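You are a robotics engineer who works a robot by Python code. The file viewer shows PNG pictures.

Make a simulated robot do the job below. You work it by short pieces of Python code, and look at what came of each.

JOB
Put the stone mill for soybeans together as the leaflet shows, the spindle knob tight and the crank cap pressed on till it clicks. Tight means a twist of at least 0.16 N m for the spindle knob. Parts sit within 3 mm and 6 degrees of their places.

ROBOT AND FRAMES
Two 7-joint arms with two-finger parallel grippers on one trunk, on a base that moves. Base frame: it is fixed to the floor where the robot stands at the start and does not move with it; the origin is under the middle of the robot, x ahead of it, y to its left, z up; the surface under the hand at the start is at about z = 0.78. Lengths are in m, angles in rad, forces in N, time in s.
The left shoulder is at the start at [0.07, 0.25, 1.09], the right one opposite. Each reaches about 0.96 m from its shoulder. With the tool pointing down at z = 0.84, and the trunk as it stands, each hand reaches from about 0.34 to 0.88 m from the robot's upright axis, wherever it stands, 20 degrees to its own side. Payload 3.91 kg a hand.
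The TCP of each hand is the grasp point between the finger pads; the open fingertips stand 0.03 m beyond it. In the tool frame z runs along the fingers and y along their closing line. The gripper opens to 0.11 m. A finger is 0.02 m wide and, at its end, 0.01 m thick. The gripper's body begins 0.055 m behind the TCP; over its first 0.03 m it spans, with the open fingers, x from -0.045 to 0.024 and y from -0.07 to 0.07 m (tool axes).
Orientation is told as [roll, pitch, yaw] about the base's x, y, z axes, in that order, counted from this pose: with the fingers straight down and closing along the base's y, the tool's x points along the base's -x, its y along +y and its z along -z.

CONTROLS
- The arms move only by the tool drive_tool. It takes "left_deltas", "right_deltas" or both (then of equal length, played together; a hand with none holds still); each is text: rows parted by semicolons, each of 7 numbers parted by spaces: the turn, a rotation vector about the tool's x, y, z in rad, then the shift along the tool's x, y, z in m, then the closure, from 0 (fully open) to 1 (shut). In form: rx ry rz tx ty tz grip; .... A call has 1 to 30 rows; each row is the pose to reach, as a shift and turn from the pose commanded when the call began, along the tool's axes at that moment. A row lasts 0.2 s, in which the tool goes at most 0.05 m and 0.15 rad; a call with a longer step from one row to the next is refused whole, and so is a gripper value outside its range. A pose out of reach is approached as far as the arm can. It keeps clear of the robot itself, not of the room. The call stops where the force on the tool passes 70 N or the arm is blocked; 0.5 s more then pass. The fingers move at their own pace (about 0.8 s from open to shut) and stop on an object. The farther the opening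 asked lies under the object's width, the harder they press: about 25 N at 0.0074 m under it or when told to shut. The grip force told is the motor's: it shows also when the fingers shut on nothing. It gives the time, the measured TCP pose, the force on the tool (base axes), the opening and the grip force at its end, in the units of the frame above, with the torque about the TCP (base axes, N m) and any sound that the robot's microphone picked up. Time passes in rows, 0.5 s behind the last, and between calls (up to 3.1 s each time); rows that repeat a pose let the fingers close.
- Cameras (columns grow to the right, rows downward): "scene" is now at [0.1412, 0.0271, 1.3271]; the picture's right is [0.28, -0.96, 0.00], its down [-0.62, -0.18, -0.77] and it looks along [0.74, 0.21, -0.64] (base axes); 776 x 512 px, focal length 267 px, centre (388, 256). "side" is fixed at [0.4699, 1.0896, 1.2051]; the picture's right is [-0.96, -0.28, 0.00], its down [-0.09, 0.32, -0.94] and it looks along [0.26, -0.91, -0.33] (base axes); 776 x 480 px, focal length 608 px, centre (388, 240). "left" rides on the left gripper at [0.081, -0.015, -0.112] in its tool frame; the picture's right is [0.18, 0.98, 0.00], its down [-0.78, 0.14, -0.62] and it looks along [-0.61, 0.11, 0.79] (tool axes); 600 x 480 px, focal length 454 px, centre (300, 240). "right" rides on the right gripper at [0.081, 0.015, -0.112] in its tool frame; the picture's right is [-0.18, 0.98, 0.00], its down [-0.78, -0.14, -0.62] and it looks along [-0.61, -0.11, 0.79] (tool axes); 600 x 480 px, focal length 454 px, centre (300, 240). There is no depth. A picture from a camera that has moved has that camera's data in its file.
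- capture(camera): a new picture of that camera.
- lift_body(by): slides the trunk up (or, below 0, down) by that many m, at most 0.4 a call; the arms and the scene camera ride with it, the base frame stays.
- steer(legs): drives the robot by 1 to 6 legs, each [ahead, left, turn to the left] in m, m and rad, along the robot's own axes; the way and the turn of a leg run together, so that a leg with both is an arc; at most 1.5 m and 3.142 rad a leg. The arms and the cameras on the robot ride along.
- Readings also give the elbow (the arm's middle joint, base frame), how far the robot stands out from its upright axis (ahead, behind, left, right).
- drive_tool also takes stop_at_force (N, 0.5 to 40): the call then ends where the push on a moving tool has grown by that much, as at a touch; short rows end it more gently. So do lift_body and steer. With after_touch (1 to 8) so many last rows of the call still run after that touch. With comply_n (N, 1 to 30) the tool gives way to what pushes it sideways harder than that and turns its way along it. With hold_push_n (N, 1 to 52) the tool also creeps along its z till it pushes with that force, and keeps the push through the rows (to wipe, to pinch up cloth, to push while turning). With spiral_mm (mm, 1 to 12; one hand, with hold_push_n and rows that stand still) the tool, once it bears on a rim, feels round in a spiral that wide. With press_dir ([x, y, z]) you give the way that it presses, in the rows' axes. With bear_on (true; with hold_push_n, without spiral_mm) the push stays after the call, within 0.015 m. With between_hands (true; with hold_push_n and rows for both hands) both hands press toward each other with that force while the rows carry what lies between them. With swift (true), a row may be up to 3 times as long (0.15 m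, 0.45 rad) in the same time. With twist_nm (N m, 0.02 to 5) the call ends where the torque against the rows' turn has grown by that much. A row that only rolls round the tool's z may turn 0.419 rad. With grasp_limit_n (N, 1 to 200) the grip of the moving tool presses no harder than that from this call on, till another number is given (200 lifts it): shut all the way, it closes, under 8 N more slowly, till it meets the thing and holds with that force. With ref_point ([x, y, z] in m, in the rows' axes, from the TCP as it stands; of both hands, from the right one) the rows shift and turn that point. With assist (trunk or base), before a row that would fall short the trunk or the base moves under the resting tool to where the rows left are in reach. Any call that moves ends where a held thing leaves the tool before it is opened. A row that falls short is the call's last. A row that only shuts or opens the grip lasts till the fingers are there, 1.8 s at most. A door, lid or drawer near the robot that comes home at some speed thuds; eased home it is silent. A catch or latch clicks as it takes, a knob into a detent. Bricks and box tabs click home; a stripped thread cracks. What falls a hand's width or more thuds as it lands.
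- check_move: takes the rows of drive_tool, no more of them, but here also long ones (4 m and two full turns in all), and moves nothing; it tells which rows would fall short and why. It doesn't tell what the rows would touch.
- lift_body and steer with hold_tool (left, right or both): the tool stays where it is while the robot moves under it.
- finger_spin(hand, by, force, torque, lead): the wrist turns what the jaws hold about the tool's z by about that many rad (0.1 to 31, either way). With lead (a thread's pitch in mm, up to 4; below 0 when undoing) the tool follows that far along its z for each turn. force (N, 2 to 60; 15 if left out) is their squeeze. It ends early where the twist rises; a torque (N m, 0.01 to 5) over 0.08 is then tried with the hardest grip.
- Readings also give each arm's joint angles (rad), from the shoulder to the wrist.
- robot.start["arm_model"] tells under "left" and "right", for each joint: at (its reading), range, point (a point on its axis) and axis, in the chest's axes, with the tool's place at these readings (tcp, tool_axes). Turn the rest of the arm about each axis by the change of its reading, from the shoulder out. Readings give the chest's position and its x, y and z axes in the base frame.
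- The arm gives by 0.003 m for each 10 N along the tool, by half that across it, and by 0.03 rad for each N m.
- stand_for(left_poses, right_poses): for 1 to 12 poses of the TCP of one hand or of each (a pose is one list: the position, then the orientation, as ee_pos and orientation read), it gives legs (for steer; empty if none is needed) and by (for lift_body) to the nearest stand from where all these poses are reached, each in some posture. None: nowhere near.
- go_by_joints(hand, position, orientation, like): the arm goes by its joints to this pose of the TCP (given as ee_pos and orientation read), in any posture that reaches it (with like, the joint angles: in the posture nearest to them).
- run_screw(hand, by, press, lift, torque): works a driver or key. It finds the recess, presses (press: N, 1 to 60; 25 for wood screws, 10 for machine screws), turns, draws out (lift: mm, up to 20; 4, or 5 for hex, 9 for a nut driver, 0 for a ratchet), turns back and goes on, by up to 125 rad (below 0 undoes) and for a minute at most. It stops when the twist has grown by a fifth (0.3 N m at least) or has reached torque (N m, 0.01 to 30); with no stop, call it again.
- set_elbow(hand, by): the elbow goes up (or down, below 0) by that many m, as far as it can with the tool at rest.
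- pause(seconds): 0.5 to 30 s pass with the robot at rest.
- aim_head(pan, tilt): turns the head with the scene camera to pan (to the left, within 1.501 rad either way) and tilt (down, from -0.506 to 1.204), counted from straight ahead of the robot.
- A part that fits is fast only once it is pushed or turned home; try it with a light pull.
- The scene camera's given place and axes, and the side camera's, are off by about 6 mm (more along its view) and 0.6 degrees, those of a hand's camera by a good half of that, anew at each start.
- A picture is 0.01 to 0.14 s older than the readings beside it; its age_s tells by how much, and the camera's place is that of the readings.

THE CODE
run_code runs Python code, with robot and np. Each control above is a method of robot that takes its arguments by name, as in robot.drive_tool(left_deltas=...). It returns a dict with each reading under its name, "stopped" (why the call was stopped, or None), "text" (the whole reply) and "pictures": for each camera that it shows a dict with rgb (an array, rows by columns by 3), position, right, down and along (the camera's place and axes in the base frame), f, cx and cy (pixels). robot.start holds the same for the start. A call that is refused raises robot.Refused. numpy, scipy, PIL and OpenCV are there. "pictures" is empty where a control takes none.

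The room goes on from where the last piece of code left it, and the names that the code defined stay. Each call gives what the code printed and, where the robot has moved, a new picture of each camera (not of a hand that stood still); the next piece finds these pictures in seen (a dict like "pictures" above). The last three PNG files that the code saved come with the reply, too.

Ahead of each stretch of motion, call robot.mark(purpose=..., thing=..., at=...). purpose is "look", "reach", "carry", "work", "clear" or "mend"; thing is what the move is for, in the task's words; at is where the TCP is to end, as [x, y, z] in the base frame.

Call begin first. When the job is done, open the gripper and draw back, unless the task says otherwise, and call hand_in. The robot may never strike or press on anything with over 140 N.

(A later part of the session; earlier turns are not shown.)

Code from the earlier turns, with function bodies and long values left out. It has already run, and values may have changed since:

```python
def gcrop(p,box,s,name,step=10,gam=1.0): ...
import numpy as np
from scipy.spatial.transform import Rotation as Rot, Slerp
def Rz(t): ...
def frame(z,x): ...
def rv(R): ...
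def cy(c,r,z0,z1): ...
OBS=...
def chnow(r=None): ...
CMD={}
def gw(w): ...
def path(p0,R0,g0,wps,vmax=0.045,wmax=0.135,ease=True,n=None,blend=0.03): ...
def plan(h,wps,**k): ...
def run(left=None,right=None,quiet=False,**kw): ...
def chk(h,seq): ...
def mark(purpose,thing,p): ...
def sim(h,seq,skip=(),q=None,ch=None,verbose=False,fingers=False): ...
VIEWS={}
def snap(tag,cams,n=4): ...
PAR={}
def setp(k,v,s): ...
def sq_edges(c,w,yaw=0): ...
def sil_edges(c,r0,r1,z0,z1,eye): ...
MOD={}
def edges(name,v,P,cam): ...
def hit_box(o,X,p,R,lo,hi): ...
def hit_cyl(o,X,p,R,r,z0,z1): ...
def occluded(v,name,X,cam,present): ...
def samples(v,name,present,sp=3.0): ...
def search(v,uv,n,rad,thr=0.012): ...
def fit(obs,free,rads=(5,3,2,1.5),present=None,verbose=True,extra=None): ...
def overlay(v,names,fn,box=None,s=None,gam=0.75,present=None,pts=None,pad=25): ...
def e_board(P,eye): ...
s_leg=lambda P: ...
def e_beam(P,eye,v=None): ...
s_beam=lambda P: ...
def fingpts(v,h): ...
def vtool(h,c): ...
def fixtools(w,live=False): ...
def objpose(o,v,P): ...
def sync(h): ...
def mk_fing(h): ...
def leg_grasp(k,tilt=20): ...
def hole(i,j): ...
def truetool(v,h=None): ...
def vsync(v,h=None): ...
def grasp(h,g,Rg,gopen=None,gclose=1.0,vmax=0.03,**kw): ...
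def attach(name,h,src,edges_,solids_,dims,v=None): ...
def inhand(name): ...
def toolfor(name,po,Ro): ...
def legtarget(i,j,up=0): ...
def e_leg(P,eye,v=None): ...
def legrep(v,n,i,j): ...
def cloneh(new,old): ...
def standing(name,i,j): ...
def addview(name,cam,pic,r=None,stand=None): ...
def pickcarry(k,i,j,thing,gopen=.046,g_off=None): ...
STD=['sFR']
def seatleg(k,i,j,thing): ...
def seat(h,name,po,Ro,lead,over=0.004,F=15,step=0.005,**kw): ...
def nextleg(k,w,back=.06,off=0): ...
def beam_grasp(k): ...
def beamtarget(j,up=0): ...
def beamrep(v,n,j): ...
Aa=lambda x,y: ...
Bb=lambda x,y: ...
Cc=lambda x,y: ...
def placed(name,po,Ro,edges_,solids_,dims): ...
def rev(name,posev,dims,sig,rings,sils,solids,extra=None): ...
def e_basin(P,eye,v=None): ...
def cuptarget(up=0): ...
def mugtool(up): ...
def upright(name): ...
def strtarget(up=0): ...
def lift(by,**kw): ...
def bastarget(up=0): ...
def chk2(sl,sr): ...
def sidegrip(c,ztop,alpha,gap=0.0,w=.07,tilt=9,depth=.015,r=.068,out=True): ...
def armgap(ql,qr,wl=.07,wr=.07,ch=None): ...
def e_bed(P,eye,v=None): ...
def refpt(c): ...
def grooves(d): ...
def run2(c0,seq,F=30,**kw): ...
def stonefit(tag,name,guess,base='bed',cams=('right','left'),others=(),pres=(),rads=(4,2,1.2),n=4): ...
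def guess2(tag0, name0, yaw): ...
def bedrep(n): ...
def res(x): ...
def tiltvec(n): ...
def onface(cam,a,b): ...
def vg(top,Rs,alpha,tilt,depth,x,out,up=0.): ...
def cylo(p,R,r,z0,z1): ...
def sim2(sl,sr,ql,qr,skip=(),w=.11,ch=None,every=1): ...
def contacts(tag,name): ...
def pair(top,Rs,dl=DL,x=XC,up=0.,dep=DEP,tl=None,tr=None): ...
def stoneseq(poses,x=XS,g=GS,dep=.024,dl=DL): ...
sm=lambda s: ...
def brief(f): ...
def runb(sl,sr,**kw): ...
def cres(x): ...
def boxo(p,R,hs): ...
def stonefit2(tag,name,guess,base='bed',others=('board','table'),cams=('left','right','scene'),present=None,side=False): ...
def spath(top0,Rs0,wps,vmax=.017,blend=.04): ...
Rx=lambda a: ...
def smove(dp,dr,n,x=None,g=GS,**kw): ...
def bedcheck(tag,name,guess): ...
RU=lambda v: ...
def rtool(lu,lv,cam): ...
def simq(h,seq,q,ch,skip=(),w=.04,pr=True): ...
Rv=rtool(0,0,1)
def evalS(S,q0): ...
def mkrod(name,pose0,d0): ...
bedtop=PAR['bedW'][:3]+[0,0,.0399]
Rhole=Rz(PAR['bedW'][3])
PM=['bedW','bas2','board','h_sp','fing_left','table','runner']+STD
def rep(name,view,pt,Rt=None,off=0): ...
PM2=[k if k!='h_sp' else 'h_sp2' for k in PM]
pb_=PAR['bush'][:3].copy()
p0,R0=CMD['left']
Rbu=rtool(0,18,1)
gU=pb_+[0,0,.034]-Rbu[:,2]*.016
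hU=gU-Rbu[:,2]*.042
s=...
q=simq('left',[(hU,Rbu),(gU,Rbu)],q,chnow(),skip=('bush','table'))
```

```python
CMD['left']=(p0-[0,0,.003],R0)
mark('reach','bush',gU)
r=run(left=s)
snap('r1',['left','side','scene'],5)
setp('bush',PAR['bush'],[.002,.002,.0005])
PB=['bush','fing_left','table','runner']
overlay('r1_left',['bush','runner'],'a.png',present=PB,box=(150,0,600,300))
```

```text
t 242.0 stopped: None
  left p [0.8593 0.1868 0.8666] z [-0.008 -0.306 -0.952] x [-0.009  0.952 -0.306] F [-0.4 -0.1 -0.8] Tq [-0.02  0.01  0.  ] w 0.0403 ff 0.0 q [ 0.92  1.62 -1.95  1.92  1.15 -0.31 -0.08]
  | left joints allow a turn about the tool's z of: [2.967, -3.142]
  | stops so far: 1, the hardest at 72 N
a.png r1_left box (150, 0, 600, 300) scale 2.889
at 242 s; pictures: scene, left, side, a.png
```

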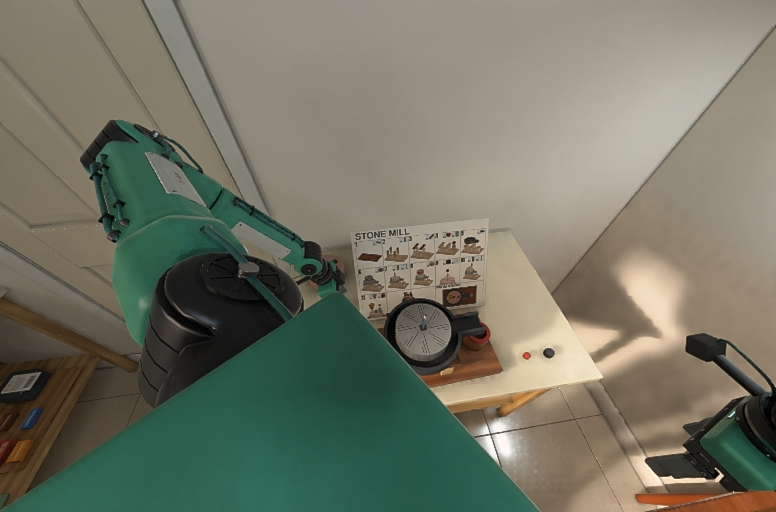

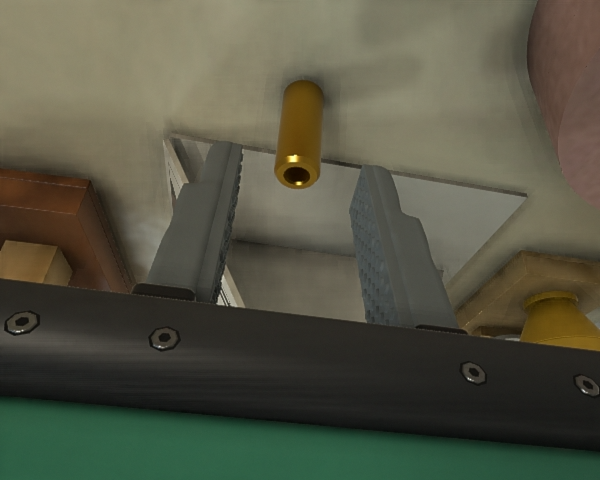

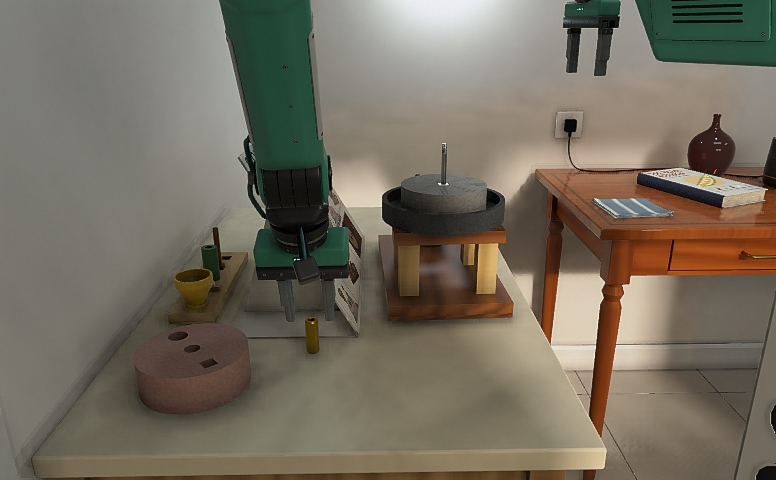

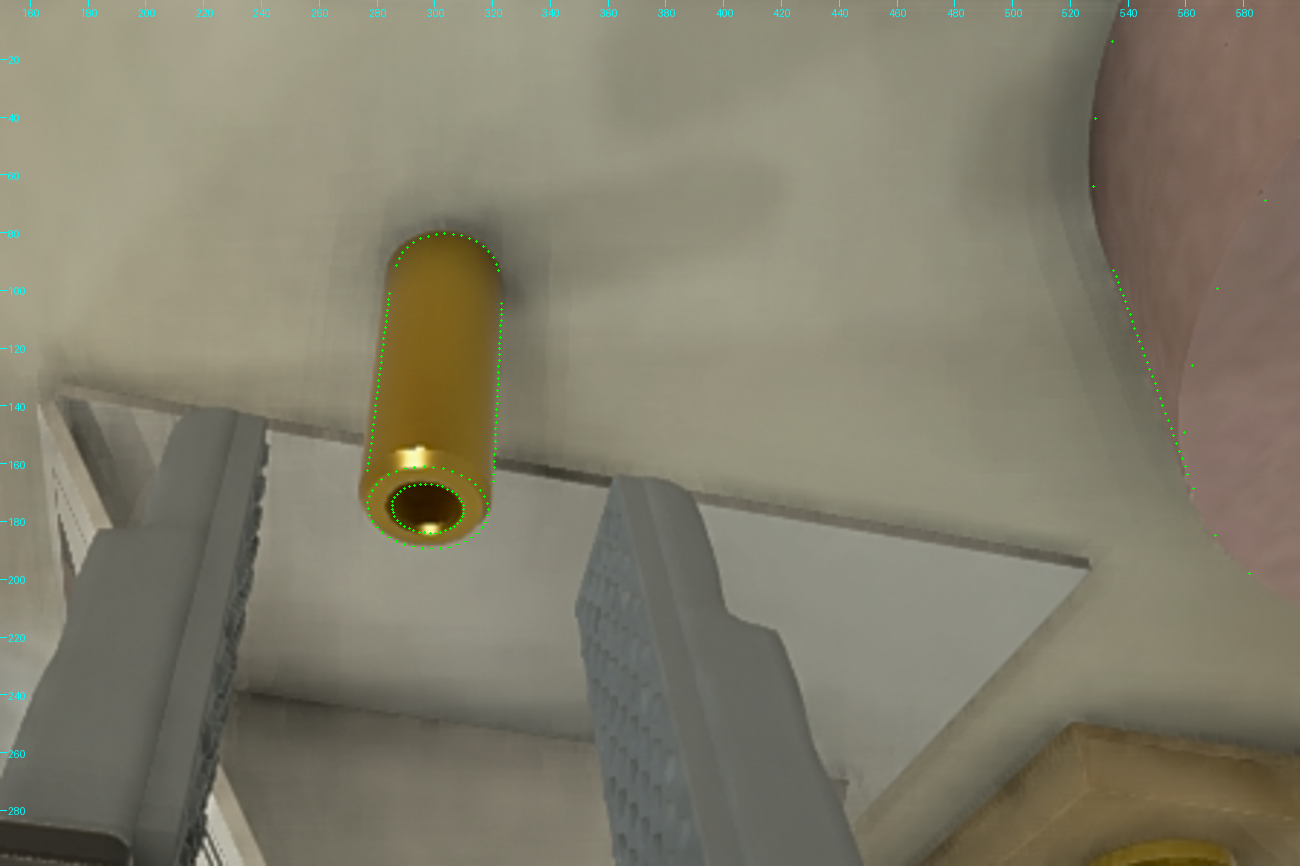

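```python
fit({'r1_left':['bush','runner','rack']},['view_r1_left'],rads=(3,2,1.5),present=PB+['rack']);vsync('r1_left')
setp('spW',np.r_[bedtop+[0,0,-.0003],PAR['bedW'][3],0,0],[.0003]*3+[.01,.015,.015]);MOD['spW']=dict(MOD['spin'],pose='spW')
PM=['bedW','bas2','board','spW','fing_left','table','runner']+STD
fit({'r1_side':['spW'],'r1_scene':['bedW','bas2','spW','board']},['spW','view_r1_scene'],rads=(3,2,1.5),present=PM)
s=plan('left',[(gU,Rbu,gw(.03))],vmax=.022)+[(gU,Rbu,gw(.03)),(gU,Rbu,gw(.008))]
r=run(left=s)
CMD['left']=(gU,Rbu);attach('h_bu','left',(pb_,np.eye(3)),MOD['bush']['edges'],MOD['bush']['solids'],MOD['bush']['dims'])
sptop=bedtop+[0,0,.063]
pH,RH=toolfor('h_bu',sptop+[0,0,.008],Rz(np.radians(-85)));g=gw(.008)
mid=lambda f_:Rot.from_rotvec(rv(RH@Rbu.T)*f_).as_matrix()@Rbu
s=path(gU,Rbu,g,[(gU+[0,.012,.05],Rbu,g),(np.array([.835,.21,1.0]),mid(.1),g),(np.array([.78,.09,1.11]),mid(.55),g),(pH+[.01,.0,.025],RH,g),(pH,RH,g)],blend=.035)
q=sim('left',s,fingers=True,skip=('bush','table'));t_=chk('left',s)
t_,Q_=inhand('h_bu')
for a in s: print(a[0]+a[1]@t_)
```

```text
{'r1_left': (200, 0.31)}
vsync left [ 0.1309  0.7599 -3.476 ] [0.0052 0.0107 0.0033]
spW [ 0.6638 -0.0275  0.9662  0.0671  0.0047  0.0039] +- [ 0.3  0.3  0.2 10.  11.3  8.3]
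{'r1_side': (55, 0.22), 'r1_scene': (567, 0.28)}
t 244.2 stopped: None
  left p [0.8589 0.1723 0.829 ] z [ 0.001 -0.316 -0.949] x [ 0.006  0.949 -0.316] F [-0.2 -0.4  0.4] Tq [-0.02 -0.04 -0.01] w 0.0165 ff 21.8 q [ 0.88  1.52 -1.96  1.85  0.97 -0.25  0.11]
  | left joints allow a turn about the tool's z of: [3.316, -2.793]
  | stops so far: 1, the hardest at 72 N
sim left rows 17 worst (0.0203, 'leaf', 'body', 0) ikerr 0.0000 q [ 1.11  1.22 -1.36  2.31  1.57 -1.34 -1.02]
check left : every row is in reach
[0.8597 0.1702 0.7936]
[0.8583 0.1771 0.8229]
[0.8524 0.1864 0.8645]
[0.8437 0.1953 0.9058]
[0.8345 0.1981 0.9433]
[0.824  0.184  0.9703]
[0.8127 0.1609 0.9916]
[0.8015 0.1379 1.0129]
[0.7903 0.115  1.0342]
[0.778  0.0923 1.0529]
[0.7612 0.0699 1.0608]
[0.7413 0.0477 1.0613]
[0.7213 0.0256 1.0616]
[0.7015 0.0035 1.0619]
[ 0.682  -0.0168  1.0591]
[ 0.669  -0.0274  1.0504]
[ 0.6637 -0.0275  1.0373]
at 244 s; pictures: scene, left, side
```

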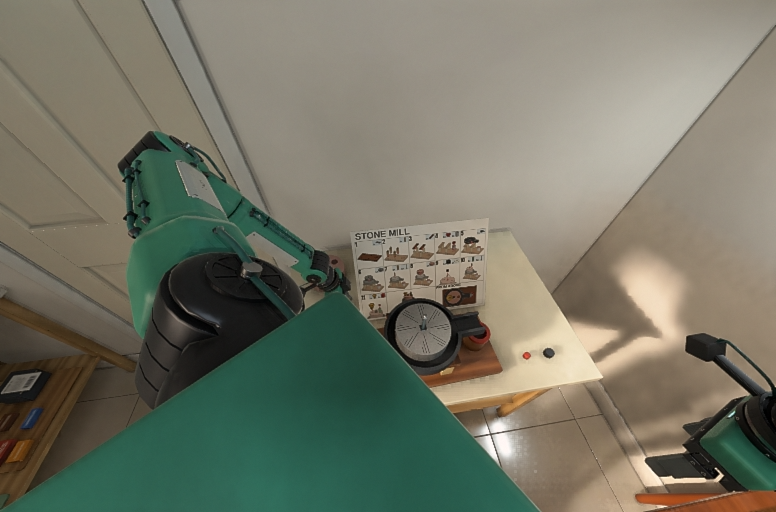

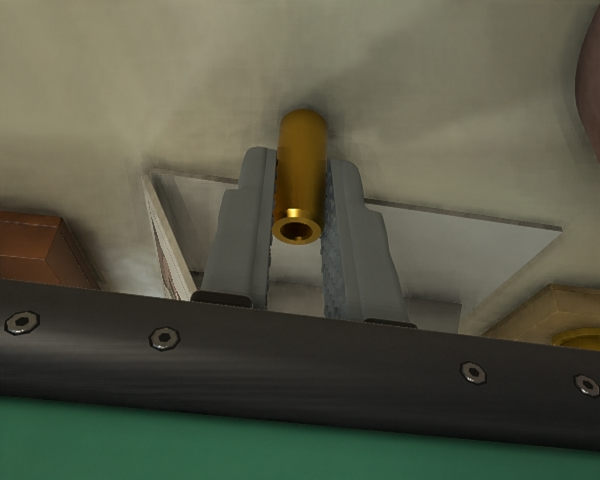

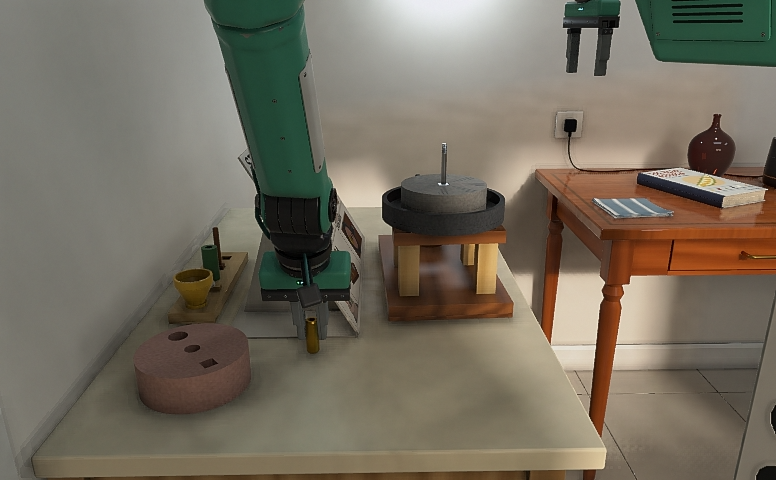

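```python
mark('carry','bush',pH)
r=run(left=s)
snap('r2',['left','side','scene'],6)
PM=['bedW','bas2','board','spW','fing_left','table','runner','h_bu']+STD
fit({'r2_left':['bedW','bas2']},['view_r2_left'],rads=(8,5,3,2,1.5),present=PM)
fit({'r2_left':['bedW','bas2','spW','h_bu'],'r2_side':['h_bu','spW'],'r1_side':['spW']},['view_r2_left','h_bu','spW'],rads=(5,3,2,1.5),present=PM)
ps_,Rs_=objpose(MOD['spW'],None,PAR);sptop=ps_+Rs_[:,2]*.0634
rep('h_bu','r2_left',sptop)
overlay('r2_left',['bedW','h_bu','spW'],'a.png',present=PM,box=(230,0,380,260),s=4)
overlay('r2_side',['h_bu','spW'],'b.png',present=PM,box=(400,90,490,200),s=9)
```

```text
t 247.9 stopped: None
  left p [ 0.667  -0.024   1.0879] z [-0.306 -0.033 -0.951] x [ 0.948  0.077 -0.308] F [-0.5  0.  -0.7] Tq [0.02 0.   0.01] w 0.0165 ff 21.6 q [ 1.13  1.23 -1.39  2.34  1.56 -1.32 -1.01]
  | left joints allow a turn about the tool's z of: [1.92, -4.014]
  | stops so far: 1, the hardest at 72 N
{'r2_left': (414, 0.27)}
h_bu [ 0.0114 -0.0011  0.0479  0.0157 -0.0043 -0.    ] +- [ 0.2  0.1  0.3  5.4  3.6 20. ]
spW [ 0.6641 -0.0274  0.9661  0.0677  0.0016 -0.0053] +- [0.2 0.1 0.2 9.7 3.1 5.6]
{'r2_left': (615, 0.29), 'r2_side': (79, 0.18), 'r1_side': (55, 0.21)}
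h_bu off mm [-2.0139  1.6013  7.6639] rot deg [-0.7299 -0.9536  0.    ]
a.png r2_left box (230, 0, 380, 260) scale 4.000
b.png r2_side box (400, 90, 490, 200) scale 9.000
at 248 s; pictures: scene, left, side, a.png, b.png
```

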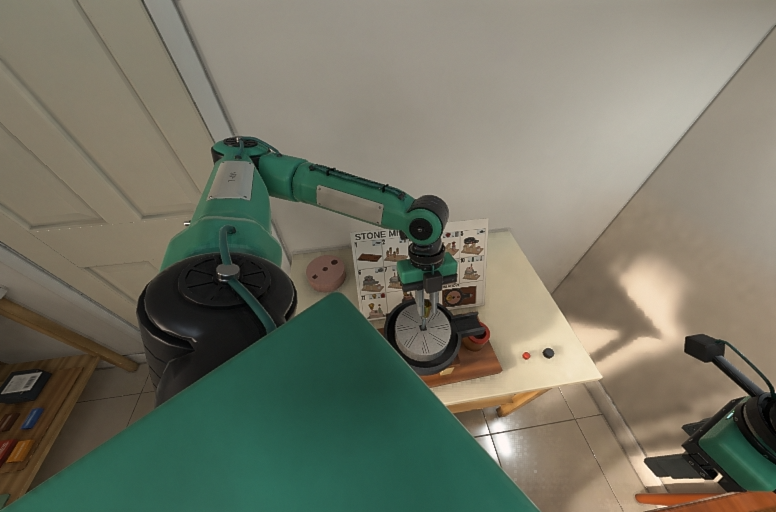

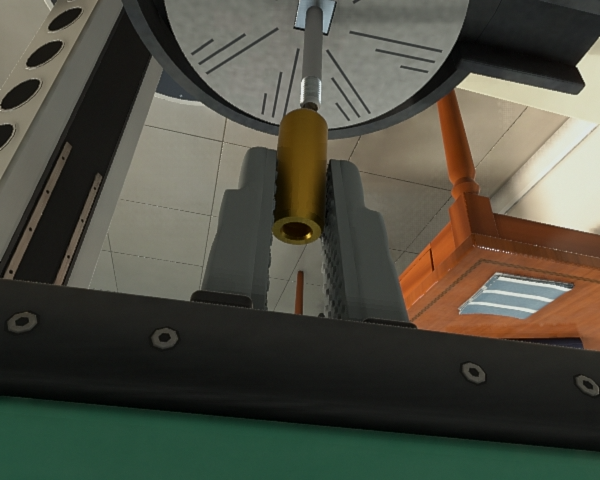

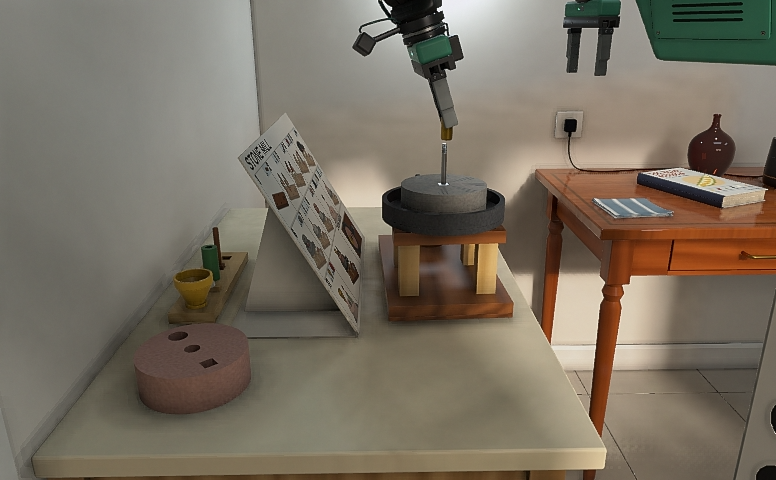

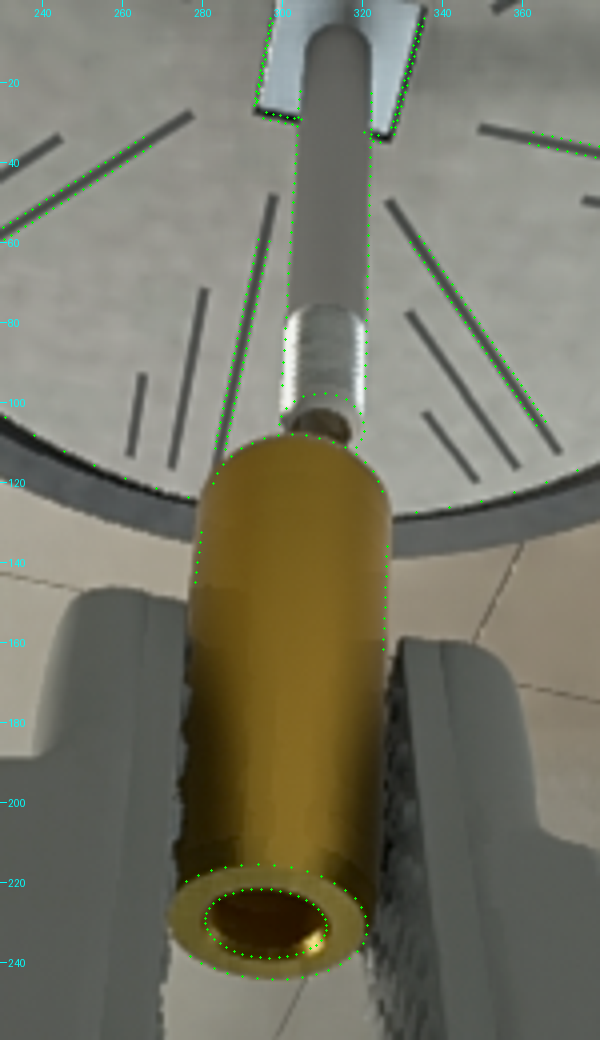

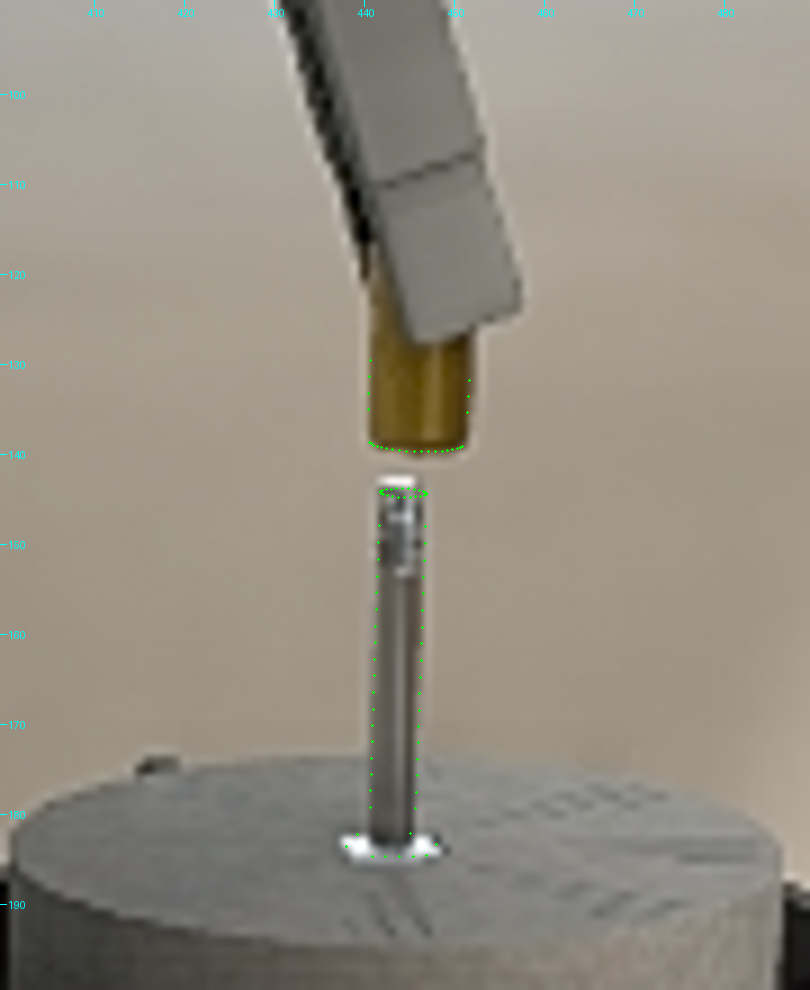

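```python
vsync('r2_left')
sptop=ps_+Rs_[:,2]*.065
Rb_=upright('h_bu')
p,R=toolfor('h_bu',sptop+[.0005,0,.003],Rb_)
r=run(left=[(p+[0,0,.002],R,g),(p,R,g)])
snap('r3',['left','side'],8)
fit({'r3_left':['bedW','bas2','spW']},['view_r3_left'],rads=(8,5,3,2,1.5),present=PM)
rep('h_bu','r3_left',sptop)
overlay('r3_left',['bedW','h_bu','spW'],'a.png',present=PM,box=(260,60,350,170),s=8)
overlay('r3_side',['h_bu','spW'],'b.png',present=PM,box=(425,120,465,165),s=20)
```

```text
vsync left [-2.4431  2.0072  0.8588] [-0.0097 -0.0006 -0.0038]
t 248.6 stopped: None
  left p [ 0.6701 -0.0263  1.0856] z [-0.319 -0.016 -0.948] x [ 0.944  0.081 -0.319] F [ 0.3  0.2 -0.6] Tq [-0.01  0.   -0.01] w 0.0165 ff 21.5 q [ 1.13  1.23 -1.39  2.31  1.58 -1.33 -1.03]
  | left joints allow a turn about the tool's z of: [1.92, -4.014]
  | stops so far: 1, the hardest at 72 N
{'r3_left': (537, 0.27)}
h_bu off mm [ 1.4458 -0.5988  2.646 ] rot deg [ 0.2873 -0.1341  0.    ]
a.png r3_left box (260, 60, 350, 170) scale 8.000
b.png r3_side box (425, 120, 465, 165) scale 20.000
at 249 s; pictures: scene, left, side, a.png, b.png
```

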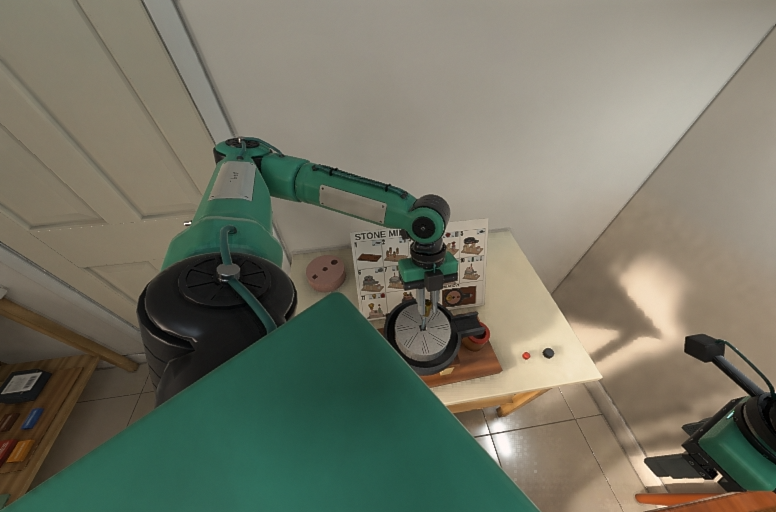

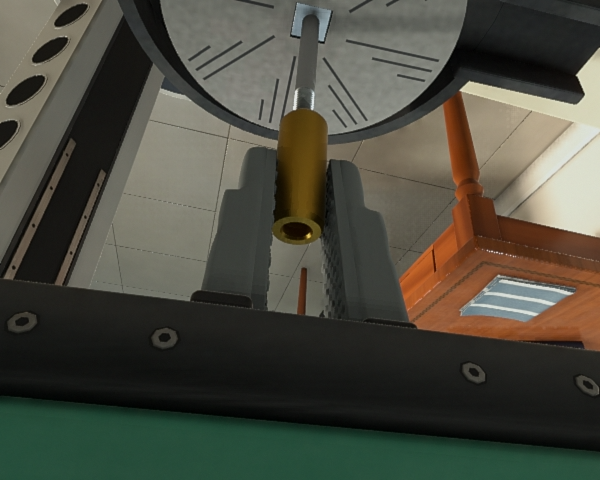

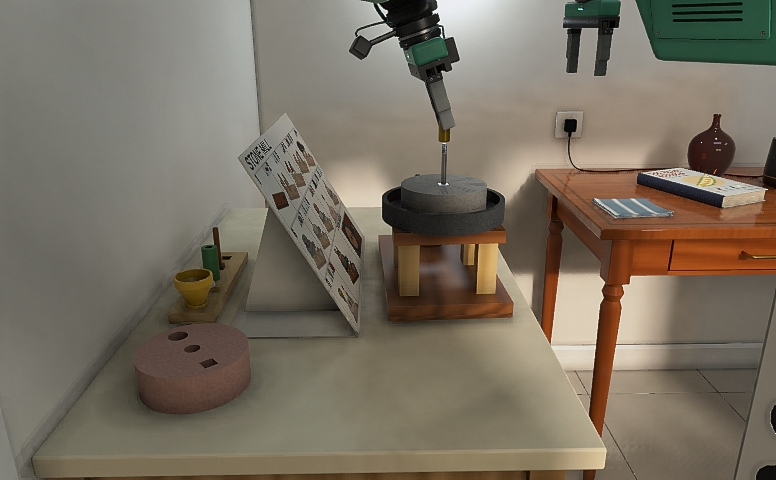

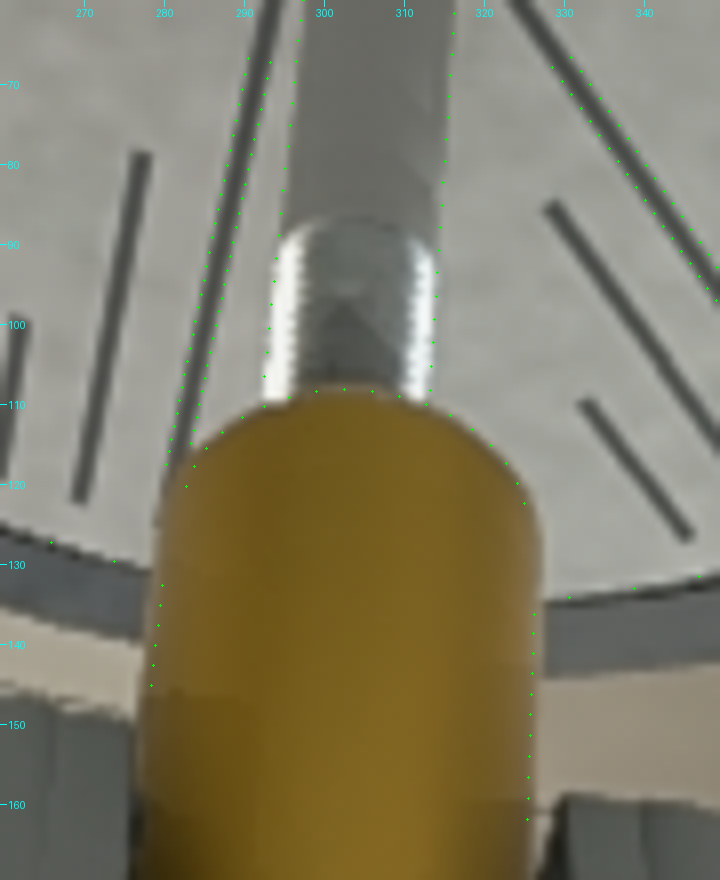

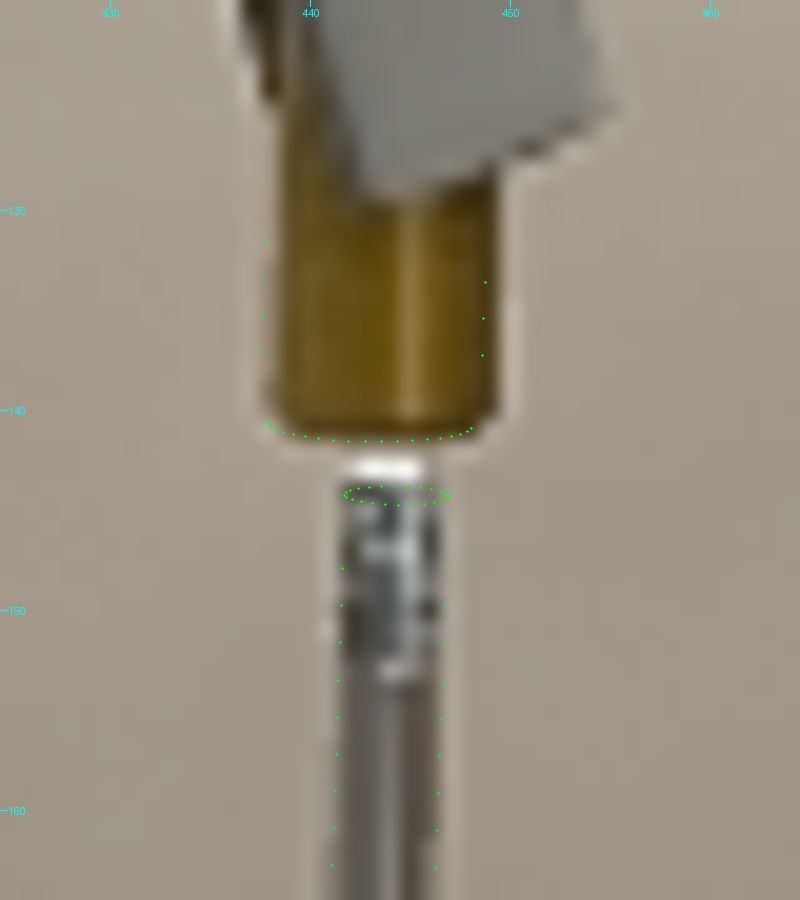

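```python
vsync('r3_left');p,R=CMD['left'];p=p+[-.0004,.0005,0]
zs=list(np.arange(.002,.0725,.005))
r=run(left=[(p-[0,0,z],R,g) for z in zs],stop_at_force=8)
sync('left');snap('r4',['left','side'],4)
fit({'r4_left':['bedW','bas2']},['view_r4_left'],rads=(8,5,3,2,1.5),present=PM)
cloneh('h_bu2','h_bu');PM2=[k if k!='h_bu' else 'h_bu2' for k in PM]
fit({'r4_left':['h_bu2'],'r4_side':['h_bu2']},['h_bu2'],rads=(3,2,1.5),present=PM2)
rep('h_bu2','r4_left',bedtop)
```

```text
vsync left [ 0.8286 -0.8517 -0.3413] [ 0.005  -0.0023 -0.0003]
t 252.3 stopped: stopped in row 15 (left hand): the force on the tool changed by as much as was asked; the commanded pose now lies on the row's line, as far along as the tool got
  left p [ 0.6696 -0.0266  1.0179] z [-0.319 -0.017 -0.948] x [ 0.944  0.081 -0.319] F [-0.2 -0.3 -0.1] Tq [-0.03  0.01 -0.02] w 0.0165 ff 22.4 q [ 1.04  1.19 -1.48  2.24  1.45 -1.22 -1.06]
  | left joints allow a turn about the tool's z of: [1.92, -4.014]
  | stops so far: 1, the hardest at 72 N
  | stopped in row 15 (left hand): the force on the tool changed by as much as was asked; the commanded pose now lies on the row's line, as far along as the tool got
{'r4_left': (525, 0.17)}
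h_bu2 [ 0.0113 -0.0009  0.0481  0.0205 -0.0032  0.    ] +- [ 0.2  0.1  0.4  6.1  3.7 30. ]
{'r4_left': (85, 0.38), 'r4_side': (23, 0.36)}
h_bu2 off mm [ 0.8421 -1.0004  0.1643] rot deg [ 0.4096 -0.4551  0.    ]
at 252 s; pictures: scene, left, side
```

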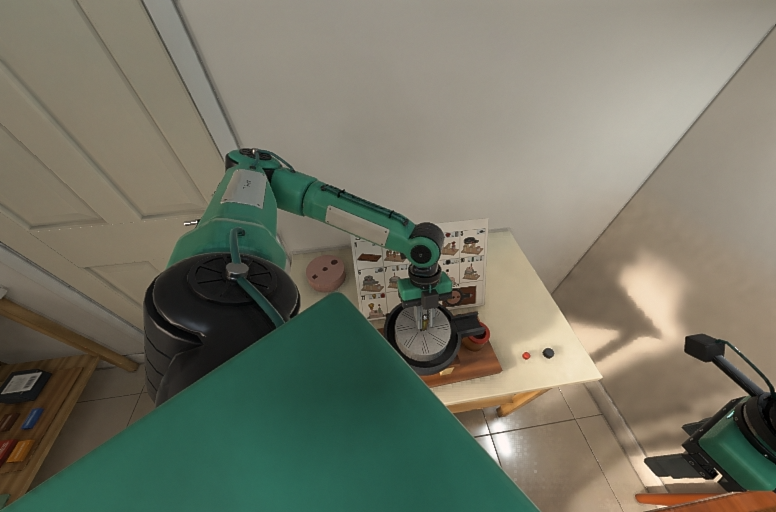

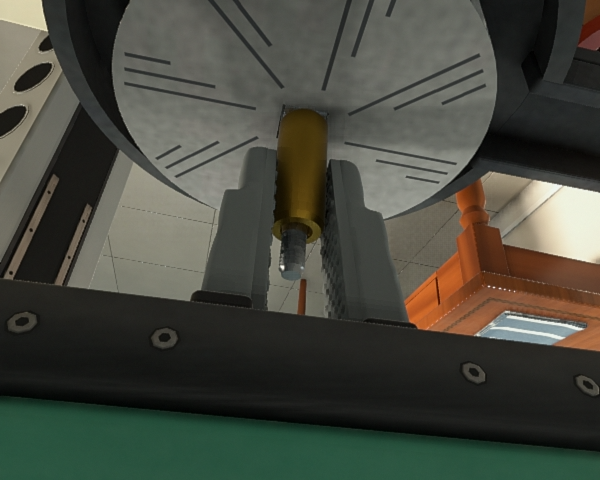

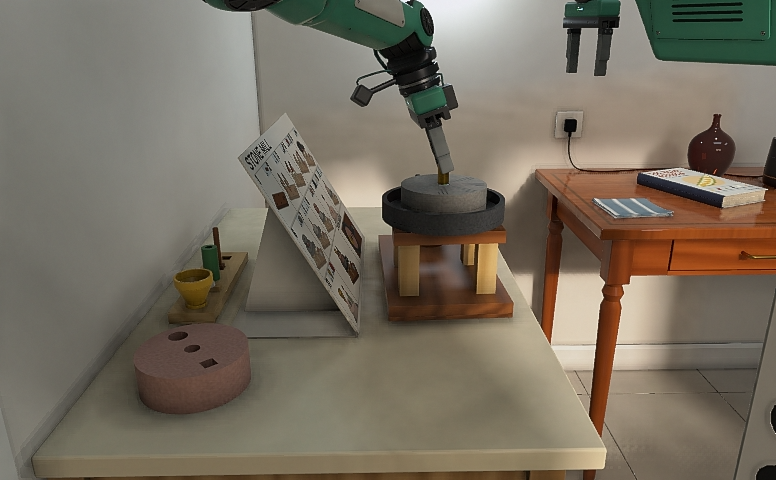

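```python
vsync('r4_left');OBS.pop('bush',None);OBS['spM']=cy(bedtop[:2],.0085,.966,1.031)
print(PAR['runner'],PAR['d_runner'])
def runner_tool(par,w,z):
    c_=par[:3];yw=par[3];d=np.array([np.cos(yw),np.sin(yw),0]);R=frame([0,0,-1.],Rz(-np.pi/2)@d)
    fc=c_-d*PAR['d_runner'][3]+[0,0,PAR['d_runner'][1]]
    return fc+d*(w/2+.0053)+[0,0,.03+z],R
hR,RRu=runner_tool(PAR['runner'],.109,.010);print(hR,RRu)
p0,R0=CMD['left']
s=[(p0,R0,gw(.035))]+path(p0,R0,gw(.035),[(p0+[.012,0,.07],R0,gw(.045)),(np.array([.80,.07,1.10]),Rot.from_rotvec(rv(RRu@R0.T)*.6).as_matrix()@R0,gw(.09)),(np.array([.93,.25,1.06]),RRu,0),(hR+[0,.005,.07],RRu,0),(hR,RRu,0)],blend=.04)
q=sim('left',s[2:],fingers=True,skip=('spM',));t_=chk('left',s)
```

```text
vsync left [-2.1538  0.1633 -0.1546] [0.001  0.0025 0.0013]
[0.9997 0.2414 0.7793 2.2717] [0.068  0.0479 0.0092 0.0427 0.0118 0.0459 0.0164]
[0.9887 0.2545 0.8672] [[ 0.7643  0.6449  0.    ]
 [ 0.6449 -0.7643  0.    ]
 [ 0.      0.     -1.    ]]
sim left rows 16 worst (0.0092, 'runner', 'fing', 15) ikerr 0.0000 q [ 0.95  1.57 -1.85  1.56  1.58 -0.68 -1.46]
check left : every row is in reach
at 252 s; pictures: scene, side
```

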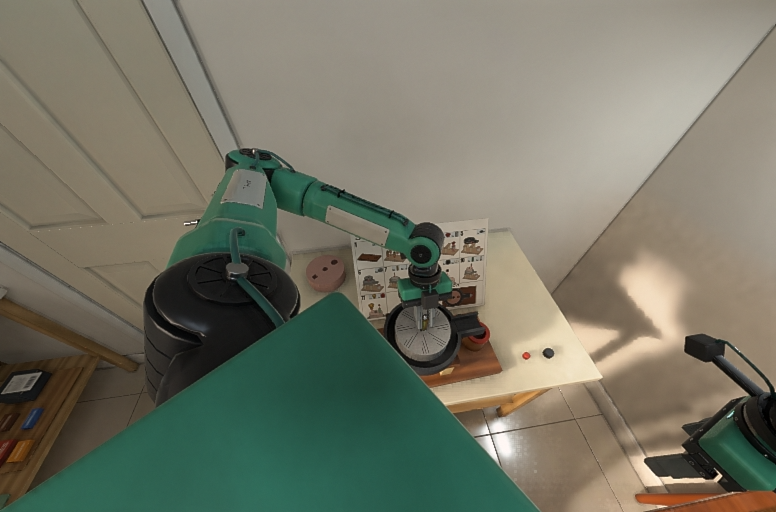

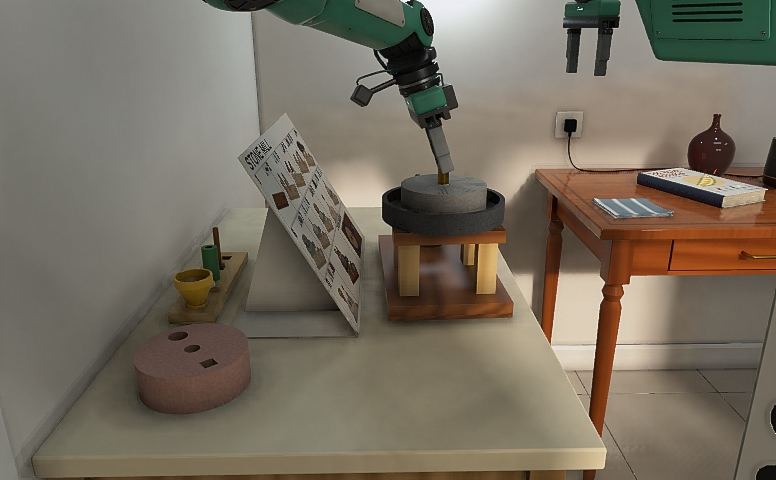

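```python
q=sim('left',s[1:],fingers=True,skip=('runner',))
mark('reach','runner',hR-[0,0,.03])
r=run(left=s)
snap('s3',['left','side'],8)
PRn=['runner','fing_left','table','rack']
overlay('s3_left',['runner','fing_left'],'a.png',present=PRn,box=(60,0,560,340))
gcrop(VIEWS['s3_side']['rgb'],(125,280,265,420),8,'b.png',gam=.7)
```

```text
sim left rows 17 worst (0.0088, 'spM', 'fing', 0) ikerr 0.0000 q [ 0.95  1.57 -1.85  1.56  1.58 -0.68 -1.46]
t 257.3 stopped: None
  left p [0.9899 0.2561 0.8694] z [ 0.003 -0.002 -1.   ] x [0.766 0.642 0.001] F [0.2 0.1 0.5] Tq [-0.01 -0.01  0.02] w 0.1088 ff 0.0 q [ 0.88  1.59 -1.77  1.58  1.57 -0.68 -1.46]
  | left joints allow a turn about the tool's z of: [1.571, -4.363]
  | stops so far: 1, the hardest at 72 N
a.png s3_left box (60, 0, 560, 340) scale 2.600
at 257 s; pictures: scene, left, side, a.png, b.png
```

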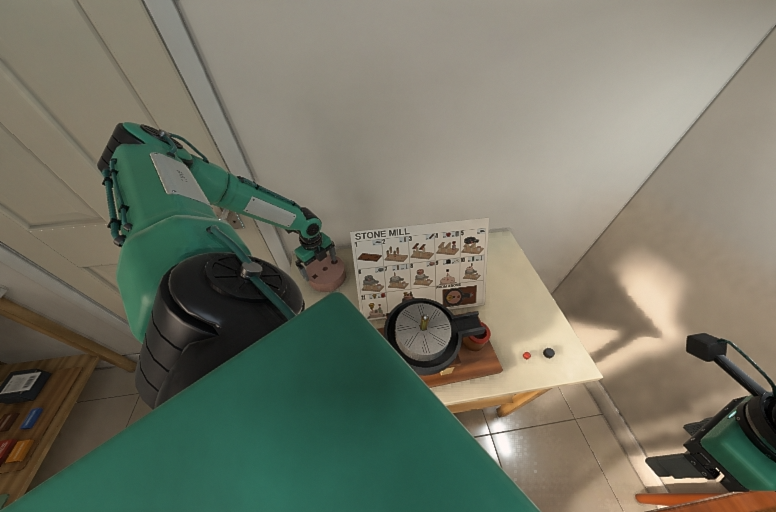

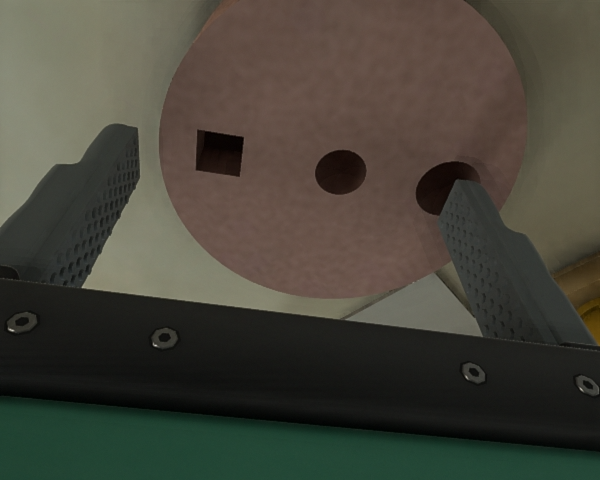

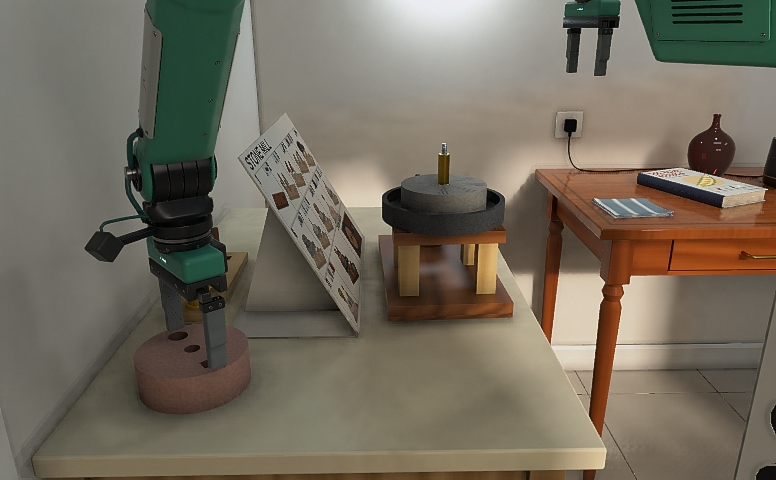

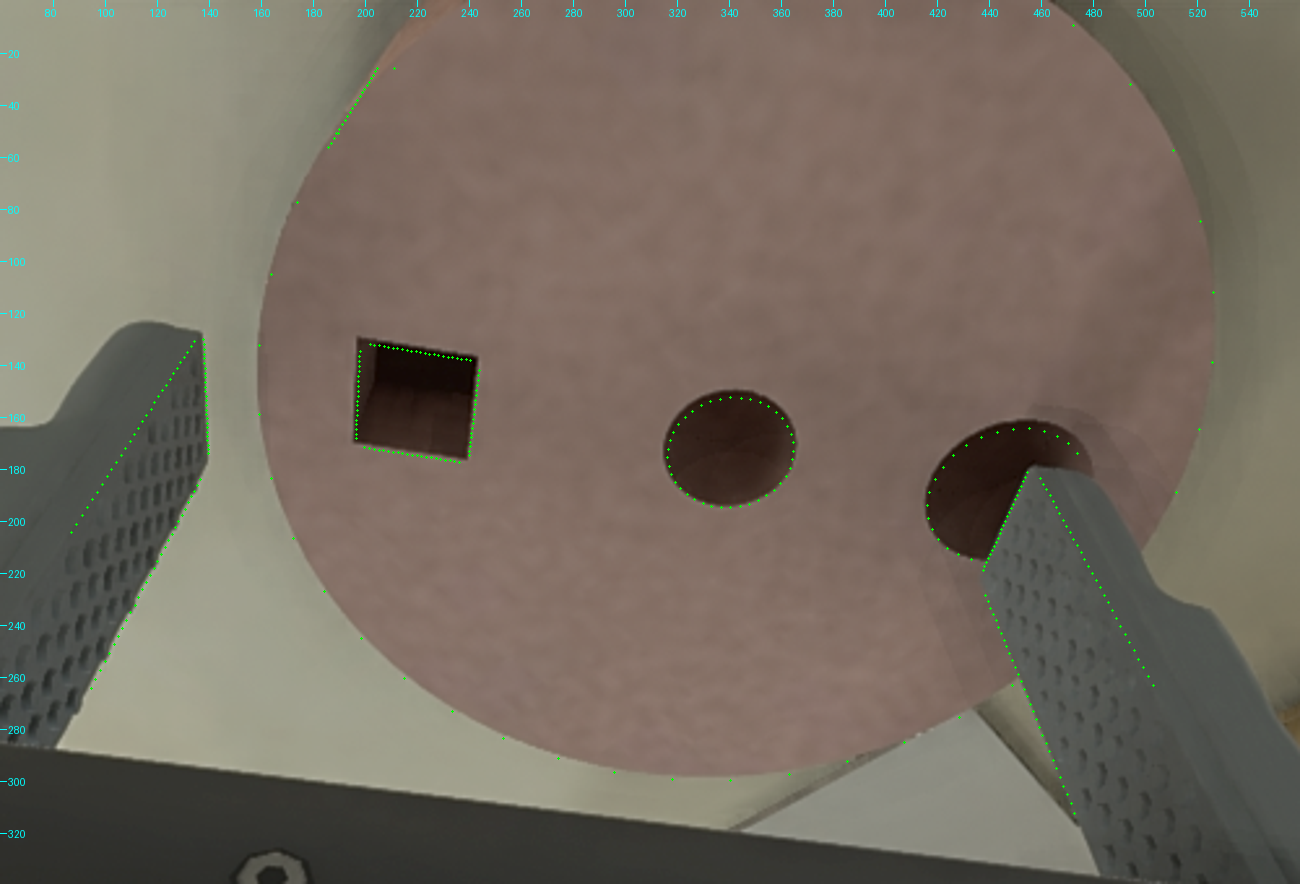

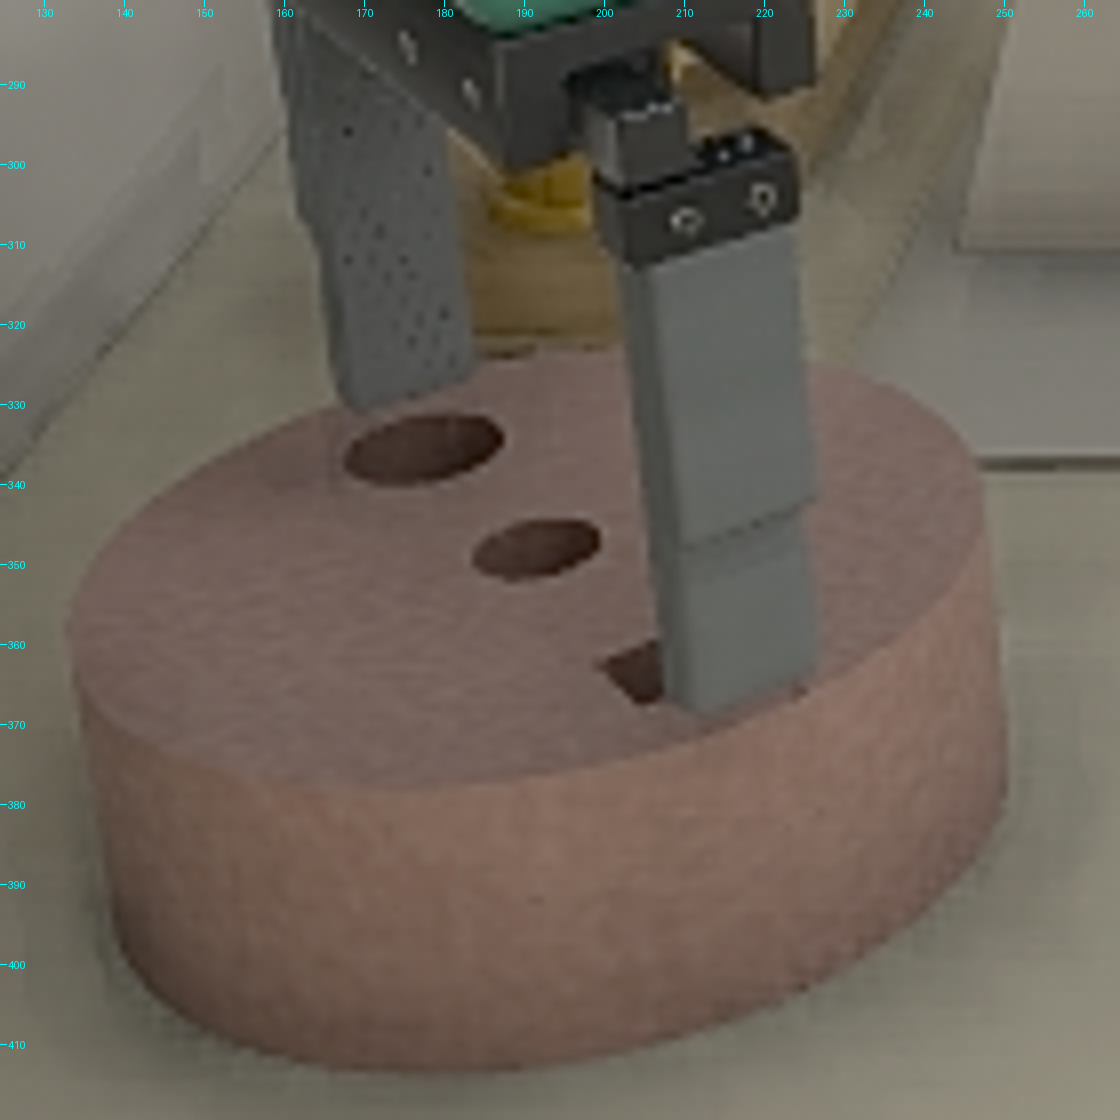

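```python
setp('d_runner',PAR['d_runner'],[.0001,.0002,.001,.001,.001,.001,.001]);setp('runner',PAR['runner'],[.001,.001,.0002,.02])
fit({'s3_left':['runner'],'s3_side':['runner'],'p1_side':['runner'],'r1_left':['runner']},['runner','d_runner','view_s3_left'],rads=(5,3,2,1.5),present=PRn)
def holerep(v):
    p,R=truetool(v,'left');w=VIEWS[v]['tools']['left'][2];c_=PAR['runner'][:3];yw=PAR['runner'][3];d=np.array([np.cos(yw),np.sin(yw),0])
    fc=c_-d*PAR['d_runner'][3]+[0,0,PAR['d_runner'][1]]
    o=R.T@(fc-p);print('hole centre in tool: x %.2f  y-from-pad %.2f  z-beyond-tip %.2f mm; w %.4f'%(o[0]*1e3,(o[1]-w/2)*1e3,(o[2]-.03)*1e3,w),'rim gap %.2f'%((w/2+(R.T@(c_-p))[1]-.068)*1e3),'rot',np.degrees(rv(R@RRu.T)))
    return o,w
holerep('s3_left');print(PAR['d_fing'],PAR['fing_left'])
overlay('s3_left',['runner','fing_left'],'a.png',present=PRn,box=(400,140,520,260),s=9)
```

```text
runner [0.9994 0.2416 0.7793 2.2736] +- [0.2 0.3 0.2 2.6]
d_runner [0.068  0.0479 0.0096 0.043  0.0123 0.0461 0.0165] +- [0.1 0.2 0.1 0.2 0.1 0.1 0.1]
{'s3_left': (159, 0.1), 's3_side': (119, 0.1), 'p1_side': (159, 0.11), 'r1_left': (33, 0.07)}
hole centre in tool: x -1.79  y-from-pad 5.15  z-beyond-tip 11.89 mm; w 0.1088 rim gap 2.88 rot [-0.0115 -0.1261 -0.0873]
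[0.01   0.0298 0.0006 0.01  ] [ 0.0002 -0.0011 -0.0013  0.001   0.0003  0.0017]
a.png s3_left box (400, 140, 520, 260) scale 9.000
at 257 s; pictures: a.png
```

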